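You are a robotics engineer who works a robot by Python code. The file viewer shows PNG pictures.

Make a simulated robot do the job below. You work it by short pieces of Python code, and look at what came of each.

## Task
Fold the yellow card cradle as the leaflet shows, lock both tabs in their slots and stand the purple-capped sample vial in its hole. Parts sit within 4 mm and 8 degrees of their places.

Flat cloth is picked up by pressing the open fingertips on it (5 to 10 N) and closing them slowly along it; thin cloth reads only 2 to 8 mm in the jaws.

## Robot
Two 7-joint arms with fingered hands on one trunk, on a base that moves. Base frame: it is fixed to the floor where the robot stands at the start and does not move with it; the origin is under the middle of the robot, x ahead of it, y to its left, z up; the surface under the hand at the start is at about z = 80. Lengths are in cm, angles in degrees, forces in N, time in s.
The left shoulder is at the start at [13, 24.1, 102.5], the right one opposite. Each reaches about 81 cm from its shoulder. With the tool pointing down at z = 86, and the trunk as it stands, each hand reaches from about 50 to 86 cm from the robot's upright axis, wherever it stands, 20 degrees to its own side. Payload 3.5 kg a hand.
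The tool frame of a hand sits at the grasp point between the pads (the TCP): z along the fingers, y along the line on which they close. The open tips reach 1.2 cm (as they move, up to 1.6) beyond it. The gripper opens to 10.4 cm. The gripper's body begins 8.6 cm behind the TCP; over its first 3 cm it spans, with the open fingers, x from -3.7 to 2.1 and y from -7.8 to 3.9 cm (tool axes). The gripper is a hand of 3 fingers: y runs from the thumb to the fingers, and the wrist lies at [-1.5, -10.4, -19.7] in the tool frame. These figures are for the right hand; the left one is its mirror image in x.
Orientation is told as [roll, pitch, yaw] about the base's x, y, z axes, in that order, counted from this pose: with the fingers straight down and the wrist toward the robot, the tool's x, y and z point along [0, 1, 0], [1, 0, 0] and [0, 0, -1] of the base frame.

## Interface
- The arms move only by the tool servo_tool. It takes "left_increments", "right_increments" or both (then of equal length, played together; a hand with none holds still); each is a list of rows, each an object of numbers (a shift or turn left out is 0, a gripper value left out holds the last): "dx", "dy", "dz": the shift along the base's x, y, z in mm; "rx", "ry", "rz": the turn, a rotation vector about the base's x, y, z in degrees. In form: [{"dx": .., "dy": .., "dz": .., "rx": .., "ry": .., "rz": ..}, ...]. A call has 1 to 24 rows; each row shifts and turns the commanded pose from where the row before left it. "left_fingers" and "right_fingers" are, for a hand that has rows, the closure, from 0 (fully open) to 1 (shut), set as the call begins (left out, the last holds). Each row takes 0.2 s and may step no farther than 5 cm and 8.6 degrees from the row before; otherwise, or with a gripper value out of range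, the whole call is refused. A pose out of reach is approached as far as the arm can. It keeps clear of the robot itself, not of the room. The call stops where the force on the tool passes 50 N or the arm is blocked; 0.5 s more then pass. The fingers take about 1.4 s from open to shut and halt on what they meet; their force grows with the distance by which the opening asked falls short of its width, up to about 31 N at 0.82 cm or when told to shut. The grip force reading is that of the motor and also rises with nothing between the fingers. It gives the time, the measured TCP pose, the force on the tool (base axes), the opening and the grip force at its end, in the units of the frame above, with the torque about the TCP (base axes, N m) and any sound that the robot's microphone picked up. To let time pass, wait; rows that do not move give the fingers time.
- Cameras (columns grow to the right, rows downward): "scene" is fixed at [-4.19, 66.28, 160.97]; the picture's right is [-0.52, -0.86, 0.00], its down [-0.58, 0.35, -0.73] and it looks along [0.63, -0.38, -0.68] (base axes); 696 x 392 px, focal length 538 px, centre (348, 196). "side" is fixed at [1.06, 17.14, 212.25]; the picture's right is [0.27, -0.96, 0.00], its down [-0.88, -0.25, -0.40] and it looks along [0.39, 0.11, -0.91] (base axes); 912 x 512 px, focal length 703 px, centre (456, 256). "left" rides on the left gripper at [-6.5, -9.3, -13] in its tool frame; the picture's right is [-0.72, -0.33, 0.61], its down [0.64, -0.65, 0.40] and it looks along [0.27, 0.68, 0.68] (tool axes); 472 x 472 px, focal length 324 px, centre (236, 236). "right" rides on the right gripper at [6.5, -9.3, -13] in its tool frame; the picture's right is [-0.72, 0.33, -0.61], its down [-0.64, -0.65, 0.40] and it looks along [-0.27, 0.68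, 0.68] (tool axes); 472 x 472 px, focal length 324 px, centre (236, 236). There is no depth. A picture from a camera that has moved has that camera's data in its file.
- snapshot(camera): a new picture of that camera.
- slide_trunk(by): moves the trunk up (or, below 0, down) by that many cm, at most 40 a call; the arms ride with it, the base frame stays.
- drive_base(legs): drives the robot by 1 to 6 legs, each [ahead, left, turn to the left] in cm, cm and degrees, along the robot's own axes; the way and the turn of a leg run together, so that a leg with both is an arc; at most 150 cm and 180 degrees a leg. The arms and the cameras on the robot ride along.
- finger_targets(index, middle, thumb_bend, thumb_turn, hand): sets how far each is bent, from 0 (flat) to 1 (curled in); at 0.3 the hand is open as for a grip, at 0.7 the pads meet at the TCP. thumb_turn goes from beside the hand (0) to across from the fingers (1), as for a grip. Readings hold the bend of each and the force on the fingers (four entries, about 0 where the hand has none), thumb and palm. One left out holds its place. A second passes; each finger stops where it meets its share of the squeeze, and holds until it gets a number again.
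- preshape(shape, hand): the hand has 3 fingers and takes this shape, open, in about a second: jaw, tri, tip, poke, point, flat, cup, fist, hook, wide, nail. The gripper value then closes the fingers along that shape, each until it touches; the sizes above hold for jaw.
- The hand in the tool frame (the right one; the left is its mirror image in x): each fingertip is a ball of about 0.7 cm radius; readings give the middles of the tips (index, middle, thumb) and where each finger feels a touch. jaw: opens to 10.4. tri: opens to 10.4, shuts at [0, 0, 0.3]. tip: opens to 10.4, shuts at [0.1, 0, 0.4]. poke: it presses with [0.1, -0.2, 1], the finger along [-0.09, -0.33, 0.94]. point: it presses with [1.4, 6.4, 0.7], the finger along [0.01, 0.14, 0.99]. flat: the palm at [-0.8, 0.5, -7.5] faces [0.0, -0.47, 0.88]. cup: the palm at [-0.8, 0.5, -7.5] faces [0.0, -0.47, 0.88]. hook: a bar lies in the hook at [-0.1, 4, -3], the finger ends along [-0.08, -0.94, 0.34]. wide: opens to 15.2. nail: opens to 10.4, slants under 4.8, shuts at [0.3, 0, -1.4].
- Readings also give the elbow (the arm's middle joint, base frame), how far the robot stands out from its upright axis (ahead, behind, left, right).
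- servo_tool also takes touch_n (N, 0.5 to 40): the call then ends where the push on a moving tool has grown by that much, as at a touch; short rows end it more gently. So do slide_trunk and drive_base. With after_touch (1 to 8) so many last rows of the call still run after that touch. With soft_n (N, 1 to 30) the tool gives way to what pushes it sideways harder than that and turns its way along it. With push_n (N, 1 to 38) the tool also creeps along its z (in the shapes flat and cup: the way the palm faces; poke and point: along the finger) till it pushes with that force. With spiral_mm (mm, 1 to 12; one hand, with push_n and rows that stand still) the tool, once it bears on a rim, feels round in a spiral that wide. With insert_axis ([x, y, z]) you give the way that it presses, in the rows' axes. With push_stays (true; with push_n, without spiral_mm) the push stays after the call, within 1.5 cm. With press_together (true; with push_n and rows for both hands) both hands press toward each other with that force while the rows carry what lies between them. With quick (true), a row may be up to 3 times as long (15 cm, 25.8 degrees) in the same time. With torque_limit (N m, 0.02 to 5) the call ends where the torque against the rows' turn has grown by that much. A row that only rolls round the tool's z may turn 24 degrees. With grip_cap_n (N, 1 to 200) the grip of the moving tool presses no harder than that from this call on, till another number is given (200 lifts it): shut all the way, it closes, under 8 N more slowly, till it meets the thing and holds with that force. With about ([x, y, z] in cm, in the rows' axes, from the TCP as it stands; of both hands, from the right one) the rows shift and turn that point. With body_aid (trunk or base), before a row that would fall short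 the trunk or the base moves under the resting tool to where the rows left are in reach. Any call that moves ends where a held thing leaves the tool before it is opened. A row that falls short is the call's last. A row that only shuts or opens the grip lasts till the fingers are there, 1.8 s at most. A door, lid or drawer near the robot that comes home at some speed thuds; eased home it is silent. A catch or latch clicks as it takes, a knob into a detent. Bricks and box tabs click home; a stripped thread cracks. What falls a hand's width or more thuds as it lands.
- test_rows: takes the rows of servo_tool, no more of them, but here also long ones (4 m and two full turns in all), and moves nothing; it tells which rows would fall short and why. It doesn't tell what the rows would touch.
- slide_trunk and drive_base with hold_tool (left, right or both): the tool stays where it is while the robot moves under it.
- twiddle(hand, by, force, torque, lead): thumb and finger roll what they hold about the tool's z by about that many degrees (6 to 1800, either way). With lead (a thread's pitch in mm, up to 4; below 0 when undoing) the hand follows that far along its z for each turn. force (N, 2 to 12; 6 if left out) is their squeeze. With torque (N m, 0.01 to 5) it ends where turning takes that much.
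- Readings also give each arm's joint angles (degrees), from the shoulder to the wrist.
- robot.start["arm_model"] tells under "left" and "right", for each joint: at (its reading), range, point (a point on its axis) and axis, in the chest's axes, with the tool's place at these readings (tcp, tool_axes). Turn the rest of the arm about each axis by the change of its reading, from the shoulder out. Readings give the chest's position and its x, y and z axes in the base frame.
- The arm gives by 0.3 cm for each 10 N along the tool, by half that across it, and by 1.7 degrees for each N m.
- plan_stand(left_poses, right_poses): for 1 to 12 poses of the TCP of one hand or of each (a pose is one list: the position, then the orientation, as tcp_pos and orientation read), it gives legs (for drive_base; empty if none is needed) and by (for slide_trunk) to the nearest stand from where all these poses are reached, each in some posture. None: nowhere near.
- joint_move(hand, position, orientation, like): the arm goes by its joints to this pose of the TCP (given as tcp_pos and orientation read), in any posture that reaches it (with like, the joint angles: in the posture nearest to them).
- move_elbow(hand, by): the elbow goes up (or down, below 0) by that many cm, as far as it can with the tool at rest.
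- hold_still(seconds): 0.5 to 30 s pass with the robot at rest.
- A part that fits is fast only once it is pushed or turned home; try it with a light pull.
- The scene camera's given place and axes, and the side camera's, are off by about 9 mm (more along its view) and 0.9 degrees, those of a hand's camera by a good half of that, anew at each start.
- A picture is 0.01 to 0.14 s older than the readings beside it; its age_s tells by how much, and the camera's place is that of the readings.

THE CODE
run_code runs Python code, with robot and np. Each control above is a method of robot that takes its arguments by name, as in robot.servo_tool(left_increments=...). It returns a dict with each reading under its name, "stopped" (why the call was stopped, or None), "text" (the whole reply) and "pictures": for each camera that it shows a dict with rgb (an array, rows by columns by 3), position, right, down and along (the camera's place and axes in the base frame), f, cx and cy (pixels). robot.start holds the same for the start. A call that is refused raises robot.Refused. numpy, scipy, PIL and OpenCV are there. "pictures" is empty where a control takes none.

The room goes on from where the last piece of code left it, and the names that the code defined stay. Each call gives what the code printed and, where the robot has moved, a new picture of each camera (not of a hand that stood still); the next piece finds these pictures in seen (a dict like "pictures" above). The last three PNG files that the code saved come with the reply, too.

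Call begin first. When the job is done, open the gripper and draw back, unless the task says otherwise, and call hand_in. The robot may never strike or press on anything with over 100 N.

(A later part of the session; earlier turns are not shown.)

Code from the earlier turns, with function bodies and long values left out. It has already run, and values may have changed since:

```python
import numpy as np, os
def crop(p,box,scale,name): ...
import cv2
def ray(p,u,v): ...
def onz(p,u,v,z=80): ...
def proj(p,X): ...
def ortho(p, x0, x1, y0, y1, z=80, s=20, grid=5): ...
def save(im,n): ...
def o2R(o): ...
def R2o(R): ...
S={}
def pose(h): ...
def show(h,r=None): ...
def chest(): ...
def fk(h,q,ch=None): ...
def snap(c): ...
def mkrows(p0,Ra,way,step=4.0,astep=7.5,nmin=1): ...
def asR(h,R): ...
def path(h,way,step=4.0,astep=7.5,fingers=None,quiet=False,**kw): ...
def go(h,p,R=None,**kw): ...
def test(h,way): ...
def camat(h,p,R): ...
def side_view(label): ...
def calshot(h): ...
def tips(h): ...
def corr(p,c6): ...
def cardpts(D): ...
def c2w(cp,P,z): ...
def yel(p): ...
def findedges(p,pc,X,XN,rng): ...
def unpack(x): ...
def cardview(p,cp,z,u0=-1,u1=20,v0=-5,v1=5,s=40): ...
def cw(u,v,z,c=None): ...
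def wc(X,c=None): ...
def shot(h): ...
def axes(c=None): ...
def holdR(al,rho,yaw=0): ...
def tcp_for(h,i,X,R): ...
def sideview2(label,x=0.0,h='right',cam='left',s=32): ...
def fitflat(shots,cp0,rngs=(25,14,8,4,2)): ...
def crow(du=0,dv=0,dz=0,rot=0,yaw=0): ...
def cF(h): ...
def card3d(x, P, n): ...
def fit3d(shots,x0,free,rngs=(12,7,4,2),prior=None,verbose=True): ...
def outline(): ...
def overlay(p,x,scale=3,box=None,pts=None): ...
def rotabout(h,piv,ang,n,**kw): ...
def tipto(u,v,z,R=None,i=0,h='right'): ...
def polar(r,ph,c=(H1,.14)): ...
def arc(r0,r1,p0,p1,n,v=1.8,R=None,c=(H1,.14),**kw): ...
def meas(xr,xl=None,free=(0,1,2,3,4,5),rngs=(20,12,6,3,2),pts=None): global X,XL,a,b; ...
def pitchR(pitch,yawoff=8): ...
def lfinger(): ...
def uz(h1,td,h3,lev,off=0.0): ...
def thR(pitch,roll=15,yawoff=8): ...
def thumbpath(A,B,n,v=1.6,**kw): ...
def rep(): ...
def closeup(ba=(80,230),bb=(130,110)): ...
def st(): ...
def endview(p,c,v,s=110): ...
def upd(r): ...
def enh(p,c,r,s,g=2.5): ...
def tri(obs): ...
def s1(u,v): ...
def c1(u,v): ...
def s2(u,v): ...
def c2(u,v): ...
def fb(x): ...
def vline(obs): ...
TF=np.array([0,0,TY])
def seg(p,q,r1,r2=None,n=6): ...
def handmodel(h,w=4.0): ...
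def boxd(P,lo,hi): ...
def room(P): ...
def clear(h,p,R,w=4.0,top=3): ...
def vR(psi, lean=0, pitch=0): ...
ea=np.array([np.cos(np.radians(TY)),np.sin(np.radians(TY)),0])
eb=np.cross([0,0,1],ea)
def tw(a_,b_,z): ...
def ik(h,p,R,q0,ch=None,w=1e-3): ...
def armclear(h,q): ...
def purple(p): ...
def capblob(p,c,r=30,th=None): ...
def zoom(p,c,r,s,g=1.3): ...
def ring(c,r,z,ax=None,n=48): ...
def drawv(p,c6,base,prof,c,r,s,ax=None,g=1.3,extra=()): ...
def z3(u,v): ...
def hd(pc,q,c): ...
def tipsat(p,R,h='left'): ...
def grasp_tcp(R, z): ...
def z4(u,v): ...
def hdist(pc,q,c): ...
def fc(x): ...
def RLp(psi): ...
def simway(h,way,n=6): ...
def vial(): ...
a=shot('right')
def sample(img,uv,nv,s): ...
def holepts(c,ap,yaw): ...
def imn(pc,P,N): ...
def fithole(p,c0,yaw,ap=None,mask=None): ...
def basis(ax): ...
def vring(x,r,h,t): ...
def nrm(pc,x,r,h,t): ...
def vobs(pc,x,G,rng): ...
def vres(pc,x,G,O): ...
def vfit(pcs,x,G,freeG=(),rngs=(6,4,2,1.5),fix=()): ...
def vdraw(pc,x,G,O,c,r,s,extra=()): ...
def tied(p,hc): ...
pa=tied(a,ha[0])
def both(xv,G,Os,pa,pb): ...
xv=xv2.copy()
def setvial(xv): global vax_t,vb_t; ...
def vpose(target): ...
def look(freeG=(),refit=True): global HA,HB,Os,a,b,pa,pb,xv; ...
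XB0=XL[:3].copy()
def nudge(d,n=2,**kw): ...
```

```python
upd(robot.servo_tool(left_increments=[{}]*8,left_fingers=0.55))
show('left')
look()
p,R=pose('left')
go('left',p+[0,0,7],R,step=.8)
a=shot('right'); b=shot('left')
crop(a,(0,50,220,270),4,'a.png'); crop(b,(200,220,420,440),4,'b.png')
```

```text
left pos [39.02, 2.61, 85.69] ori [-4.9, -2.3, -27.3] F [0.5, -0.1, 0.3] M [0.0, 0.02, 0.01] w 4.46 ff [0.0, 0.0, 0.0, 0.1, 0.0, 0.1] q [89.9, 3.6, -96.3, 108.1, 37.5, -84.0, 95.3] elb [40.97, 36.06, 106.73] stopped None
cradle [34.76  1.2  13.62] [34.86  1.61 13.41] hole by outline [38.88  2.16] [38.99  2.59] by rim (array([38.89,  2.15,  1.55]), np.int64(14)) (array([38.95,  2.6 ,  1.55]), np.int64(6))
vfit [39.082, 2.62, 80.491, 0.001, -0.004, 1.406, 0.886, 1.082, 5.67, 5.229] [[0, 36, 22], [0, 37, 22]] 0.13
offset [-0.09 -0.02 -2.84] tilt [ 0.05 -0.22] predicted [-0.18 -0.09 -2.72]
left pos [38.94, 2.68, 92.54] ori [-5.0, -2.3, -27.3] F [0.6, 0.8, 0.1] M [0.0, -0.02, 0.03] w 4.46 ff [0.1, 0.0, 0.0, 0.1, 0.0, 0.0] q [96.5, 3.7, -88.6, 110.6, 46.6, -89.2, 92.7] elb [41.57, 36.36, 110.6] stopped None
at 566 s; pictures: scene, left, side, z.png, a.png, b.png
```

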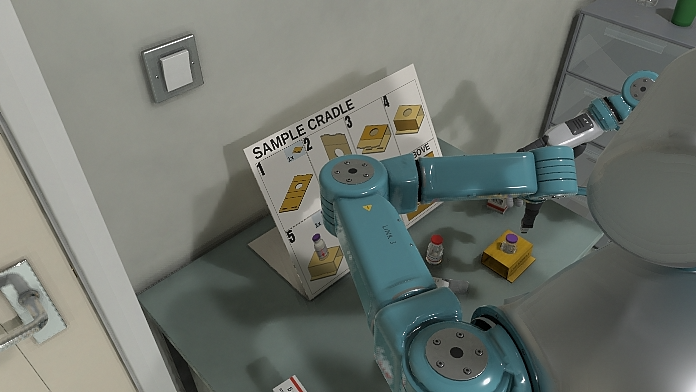

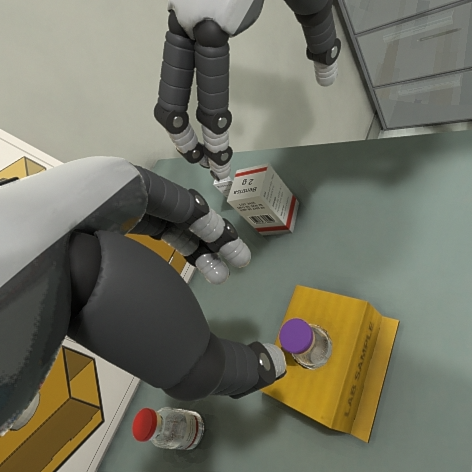

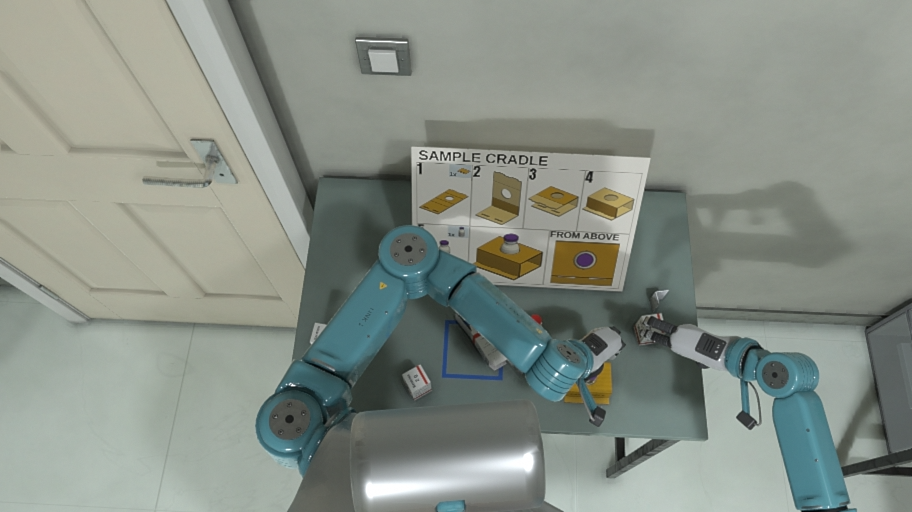

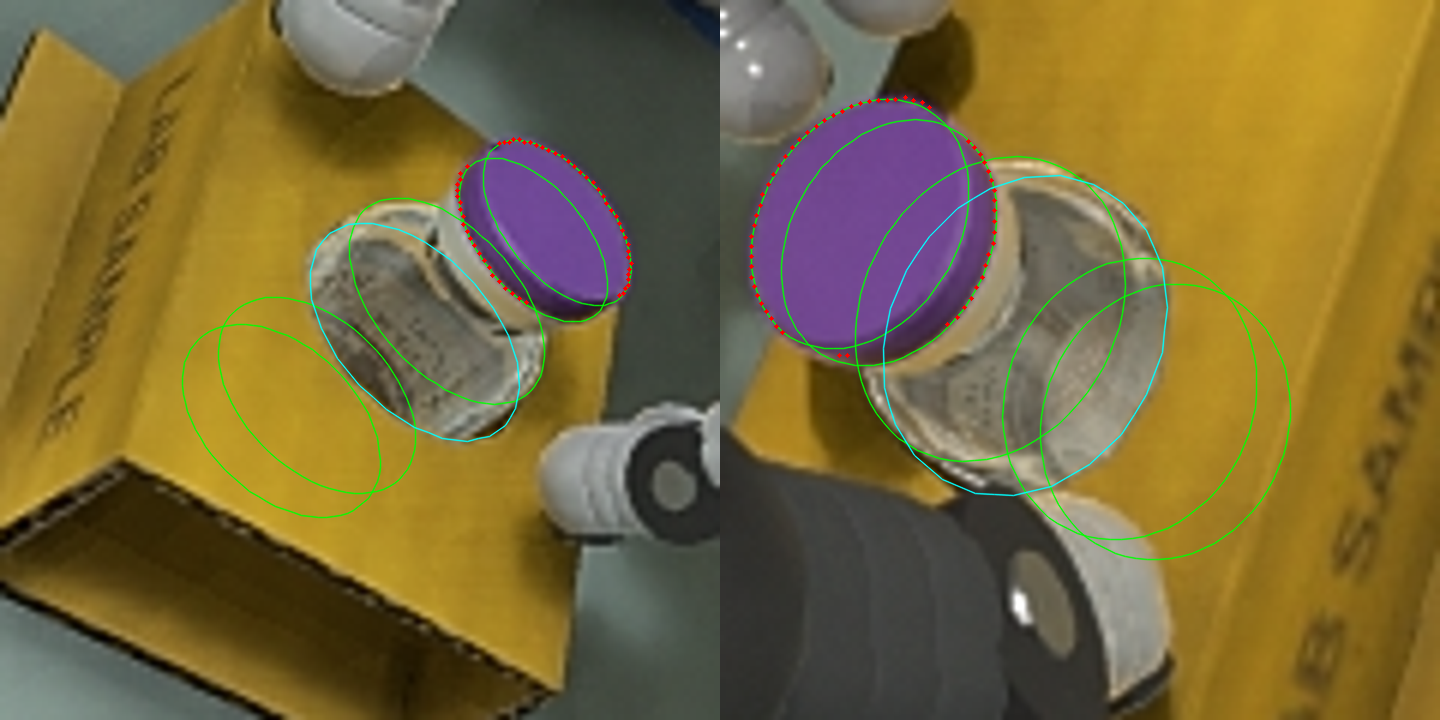

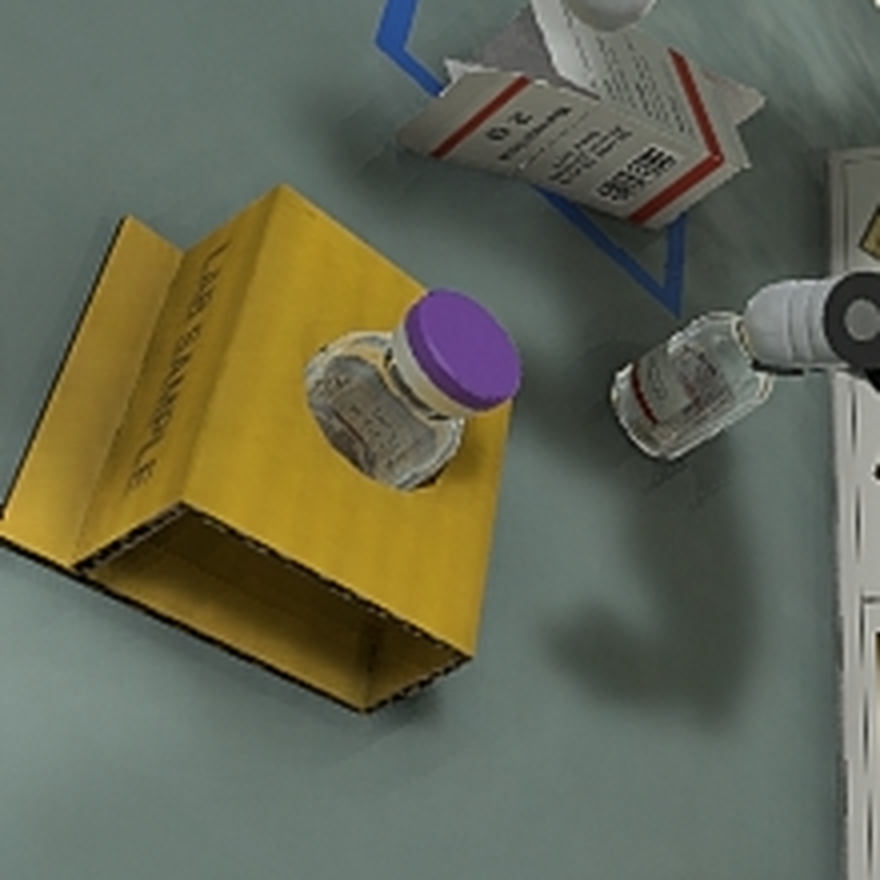

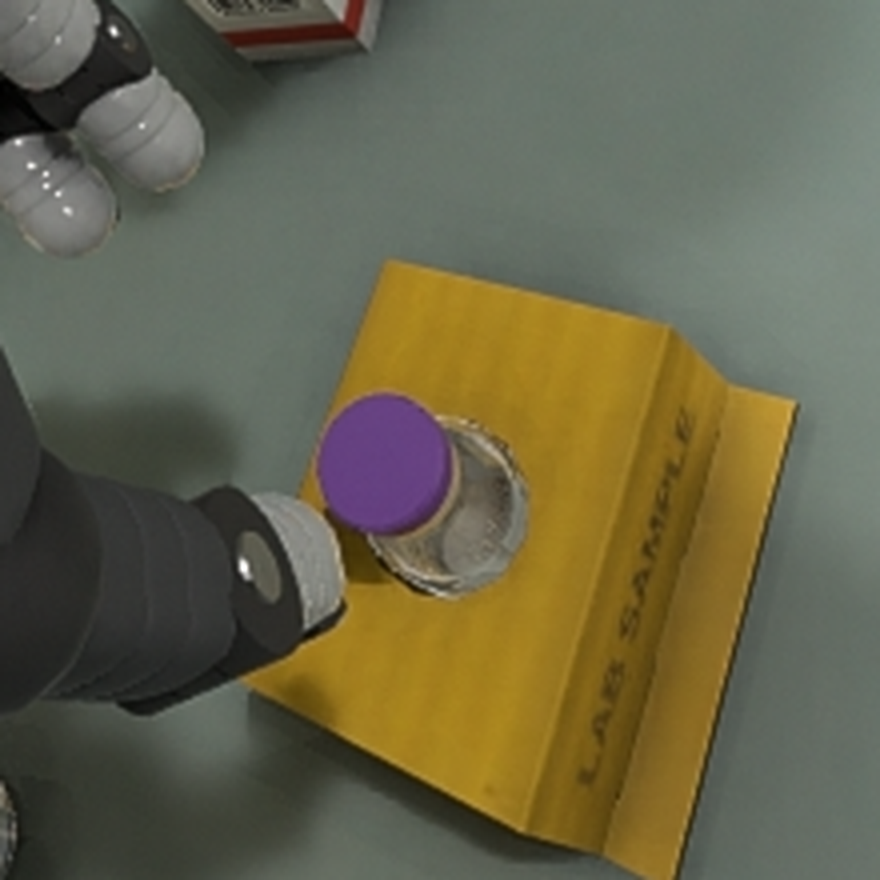

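```python
p,R=pose('right'); go('right',p+[0,0,12]-ea*2,R,step=2)
p,R=pose('left'); go('left',p+[0,0,10]+eb*6,R,step=2,fingers=0.0)
x,y,hd_=S['robot x, y, heading']; g=tw(-14,18,0); d=wc(g,[x,y,hd_]); print(d)
r=upd(robot.drive_base(legs=[[float(d[0]),float(d[1]),0]])); print(S['robot x, y, heading'],r['stopped'])
upd(robot.hold_still(seconds=3))
print(wc(pose('left')[0],TF),wc(pose('right')[0],TF))
sc=snap('scene'); sd=snap('side'); a=shot('right'); b=shot('left')
crop(sc,(400,170,600,320),5,'sc.png')
st0=robot.start['pictures']['side']
save(np.vstack([cv2.resize(np.ascontiguousarray(p_['rgb'][130:450,270:720]),None,fx=2,fy=2,interpolation=cv2.INTER_CUBIC) for p_ in (st0,sd)]),'cmp.png')
try:
    print(fit3d([b],[*XB0,88,92,85],(0,1,2,3,4),rngs=(10,6,3,2)))
except Exception as e: print(e)
```

```text
right pos [44.07, -10.06, 104.79] ori [-14.8, -11.5, 78.4] F [0.4, -0.6, -0.3] M [0.0, -0.03, -0.01] w 9.14 ff [0.1, 0.0, 0.1, 0.1, 0.0, 0.0] q [91.8, 60.9, -60.8, 99.7, 119.1, -70.6, -56.3] elb [12.95, -31.34, 111.61] stopped None
left pos [37.65, 8.37, 102.69] ori [-5.0, -2.4, -27.3] F [-0.4, 0.1, -0.5] M [0.02, 0.01, 0.0] w 10.28 ff [0.0, 0.0, 0.0, 0.1, 0.0, 0.0] q [109.4, 12.1, -77.9, 121.7, 64.3, -95.8, 93.2] elb [42.06, 41.0, 117.61] stopped None
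[-13.85 -10.7    0.  ]
[-17.46, 14.39, -12.4] None
[21.33 -3.85 22.68] [ 23.69 -23.24  24.71]
fit3d [34.72  1.49 12.96 85.64 96.49 85.  ] 0.19 50
[34.72  1.49 12.96 85.64 96.49 85.  ]
at 574 s; pictures: scene, right, left, side, sc.png, cmp.png
```

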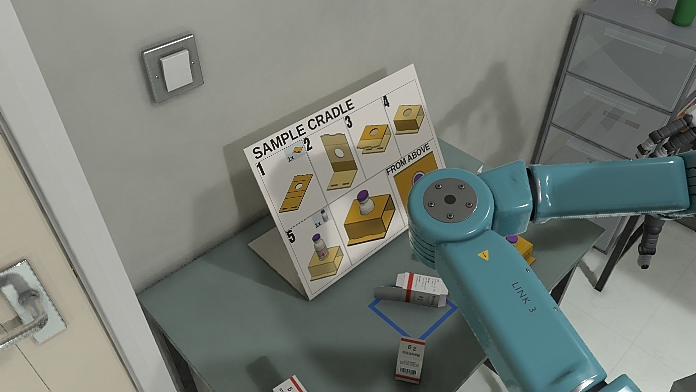

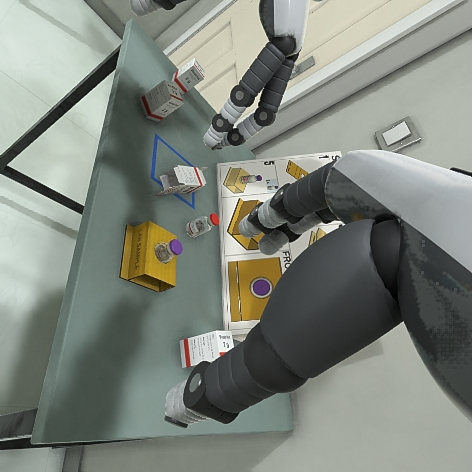

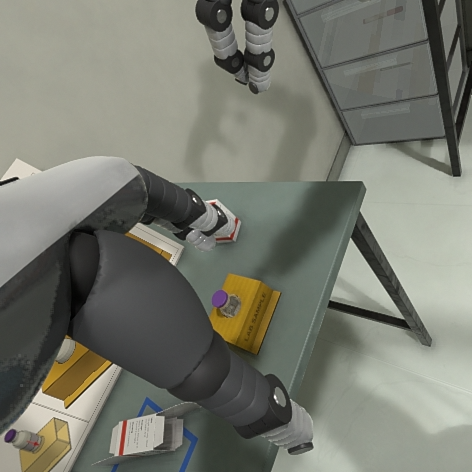

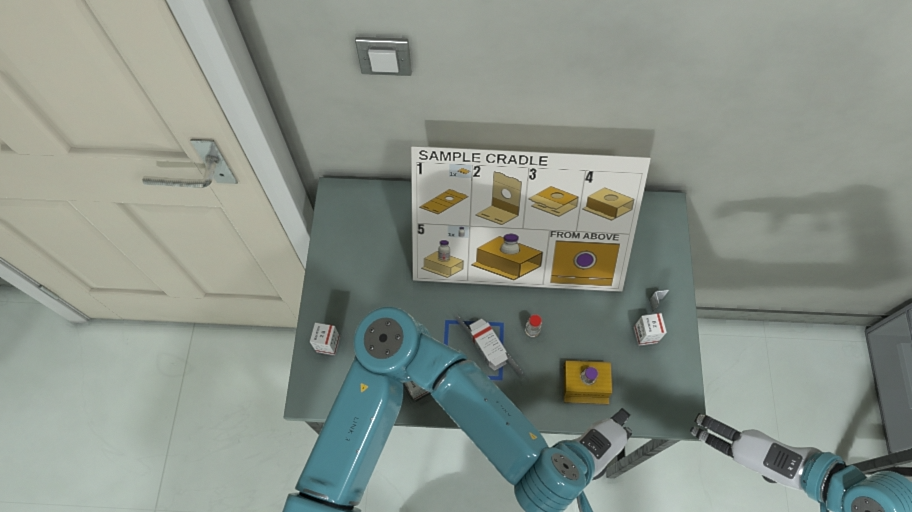

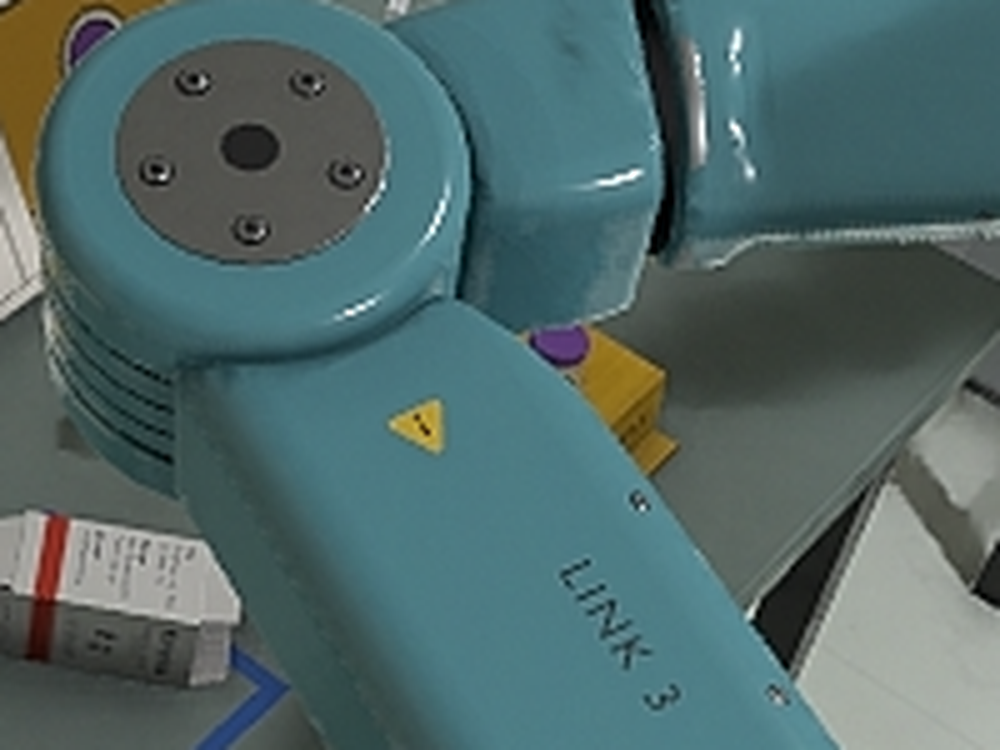

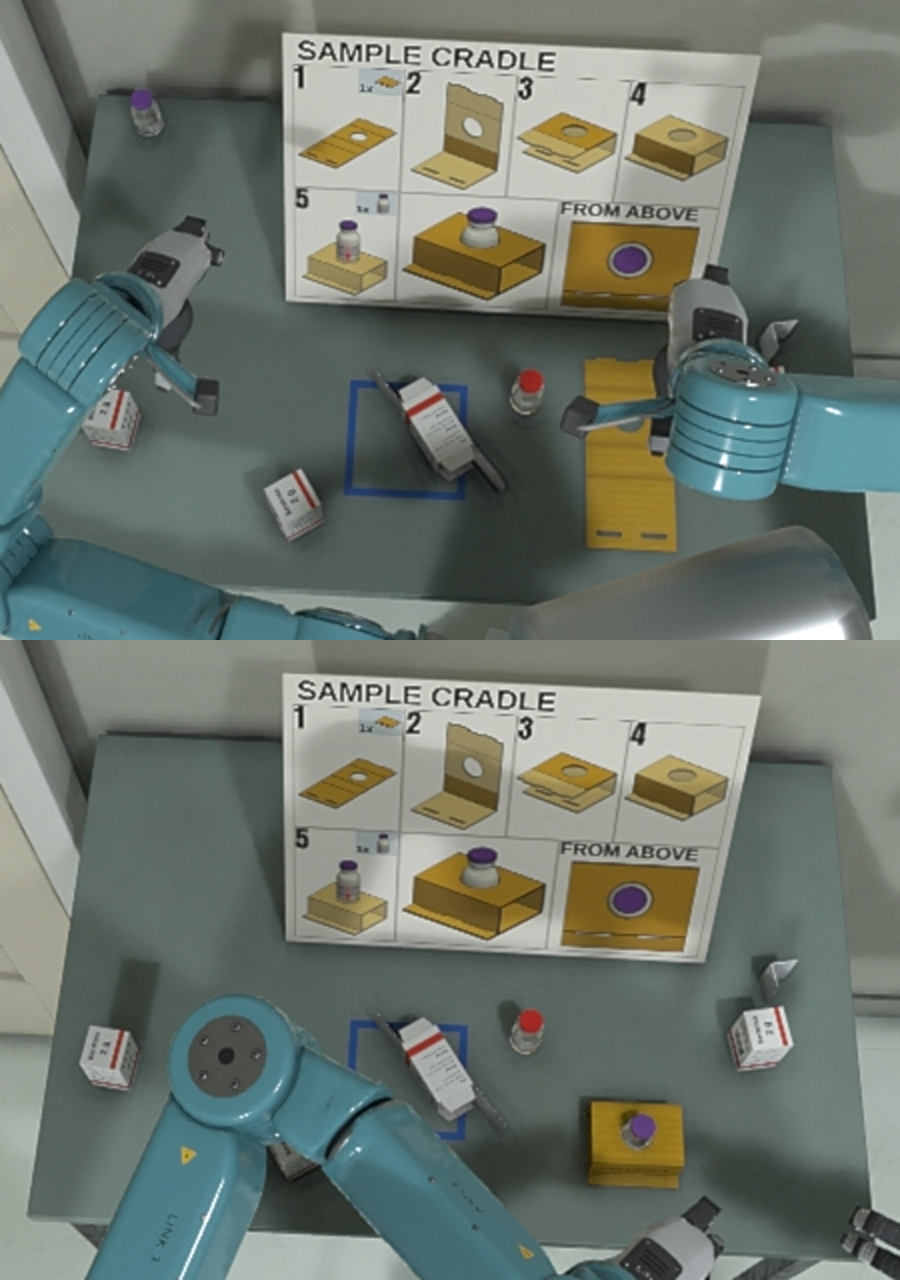

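```python
# corners of the open right end, picked in the 4x crop (0,50) of the right camera after release
pe=corr(dict(pa,position=None) if False else pa,np.zeros(6))
cpn=np.array([35.04,1.66,13.62])
eu_,ev_,_=axes(cpn); o0=cw(0,-4.18,0,cpn)
def onend(u,v):
    o,d=ray(pe,u/4,50+v/4); t=((o0-o)@ev_)/(d@ev_); return wc(o+t*d,cpn)[[0,2]]
C={k:onend(*q) for k,q in dict(front_bottom=(80,569),front_top=(184,507),back_top=(470,657),back_bottom=(366,709)).items()}
print(C)
def ang(p,q): return np.degrees(np.arctan2(q[1]-p[1],q[0]-p[0]))
base=ang(C['front_bottom'],C['back_bottom'])
print('back wall',ang(C['back_bottom'],C['back_top'])-base,'top',ang(C['front_top'],C['back_top'])-base,'front wall',ang(C['front_bottom'],C['front_top'])-base)
crop(a,(90,190,230,330),6,'a.png')
```

```text
{'front_bottom': array([1.3, 0.4]), 'front_top': array([1.52, 3.16]), 'back_top': array([7.  , 3.32]), 'back_bottom': array([6.86, 0.34])}
back wall 87.82530740380504 top 2.3163150532542187 front wall 86.08600342580476
at 574 s; pictures: a.png
```

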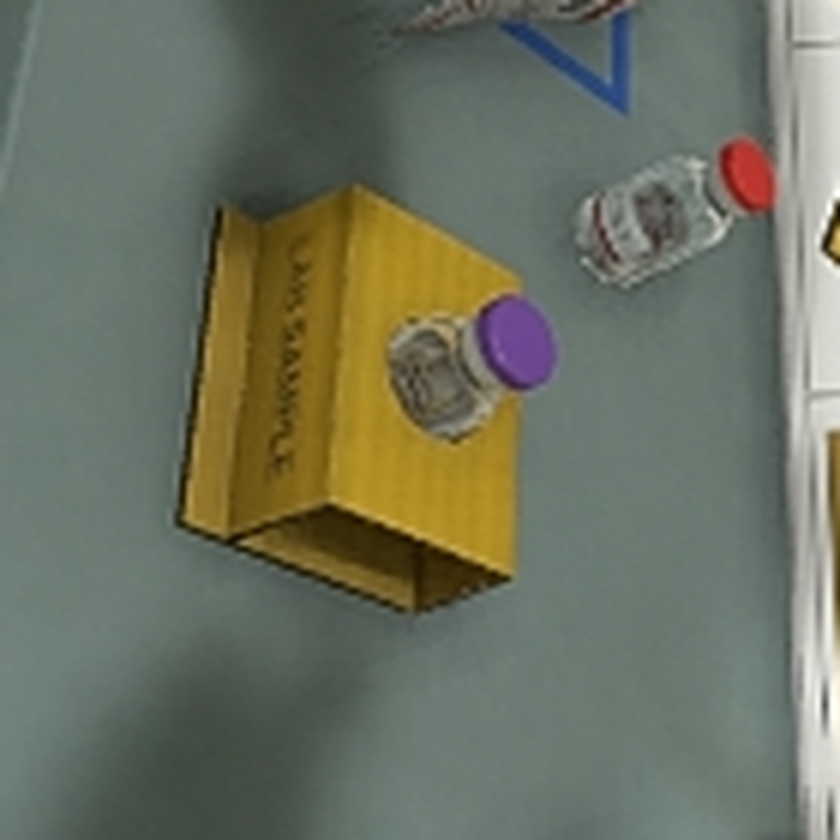

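Request:
hand_in()

```text
Handed in.
```

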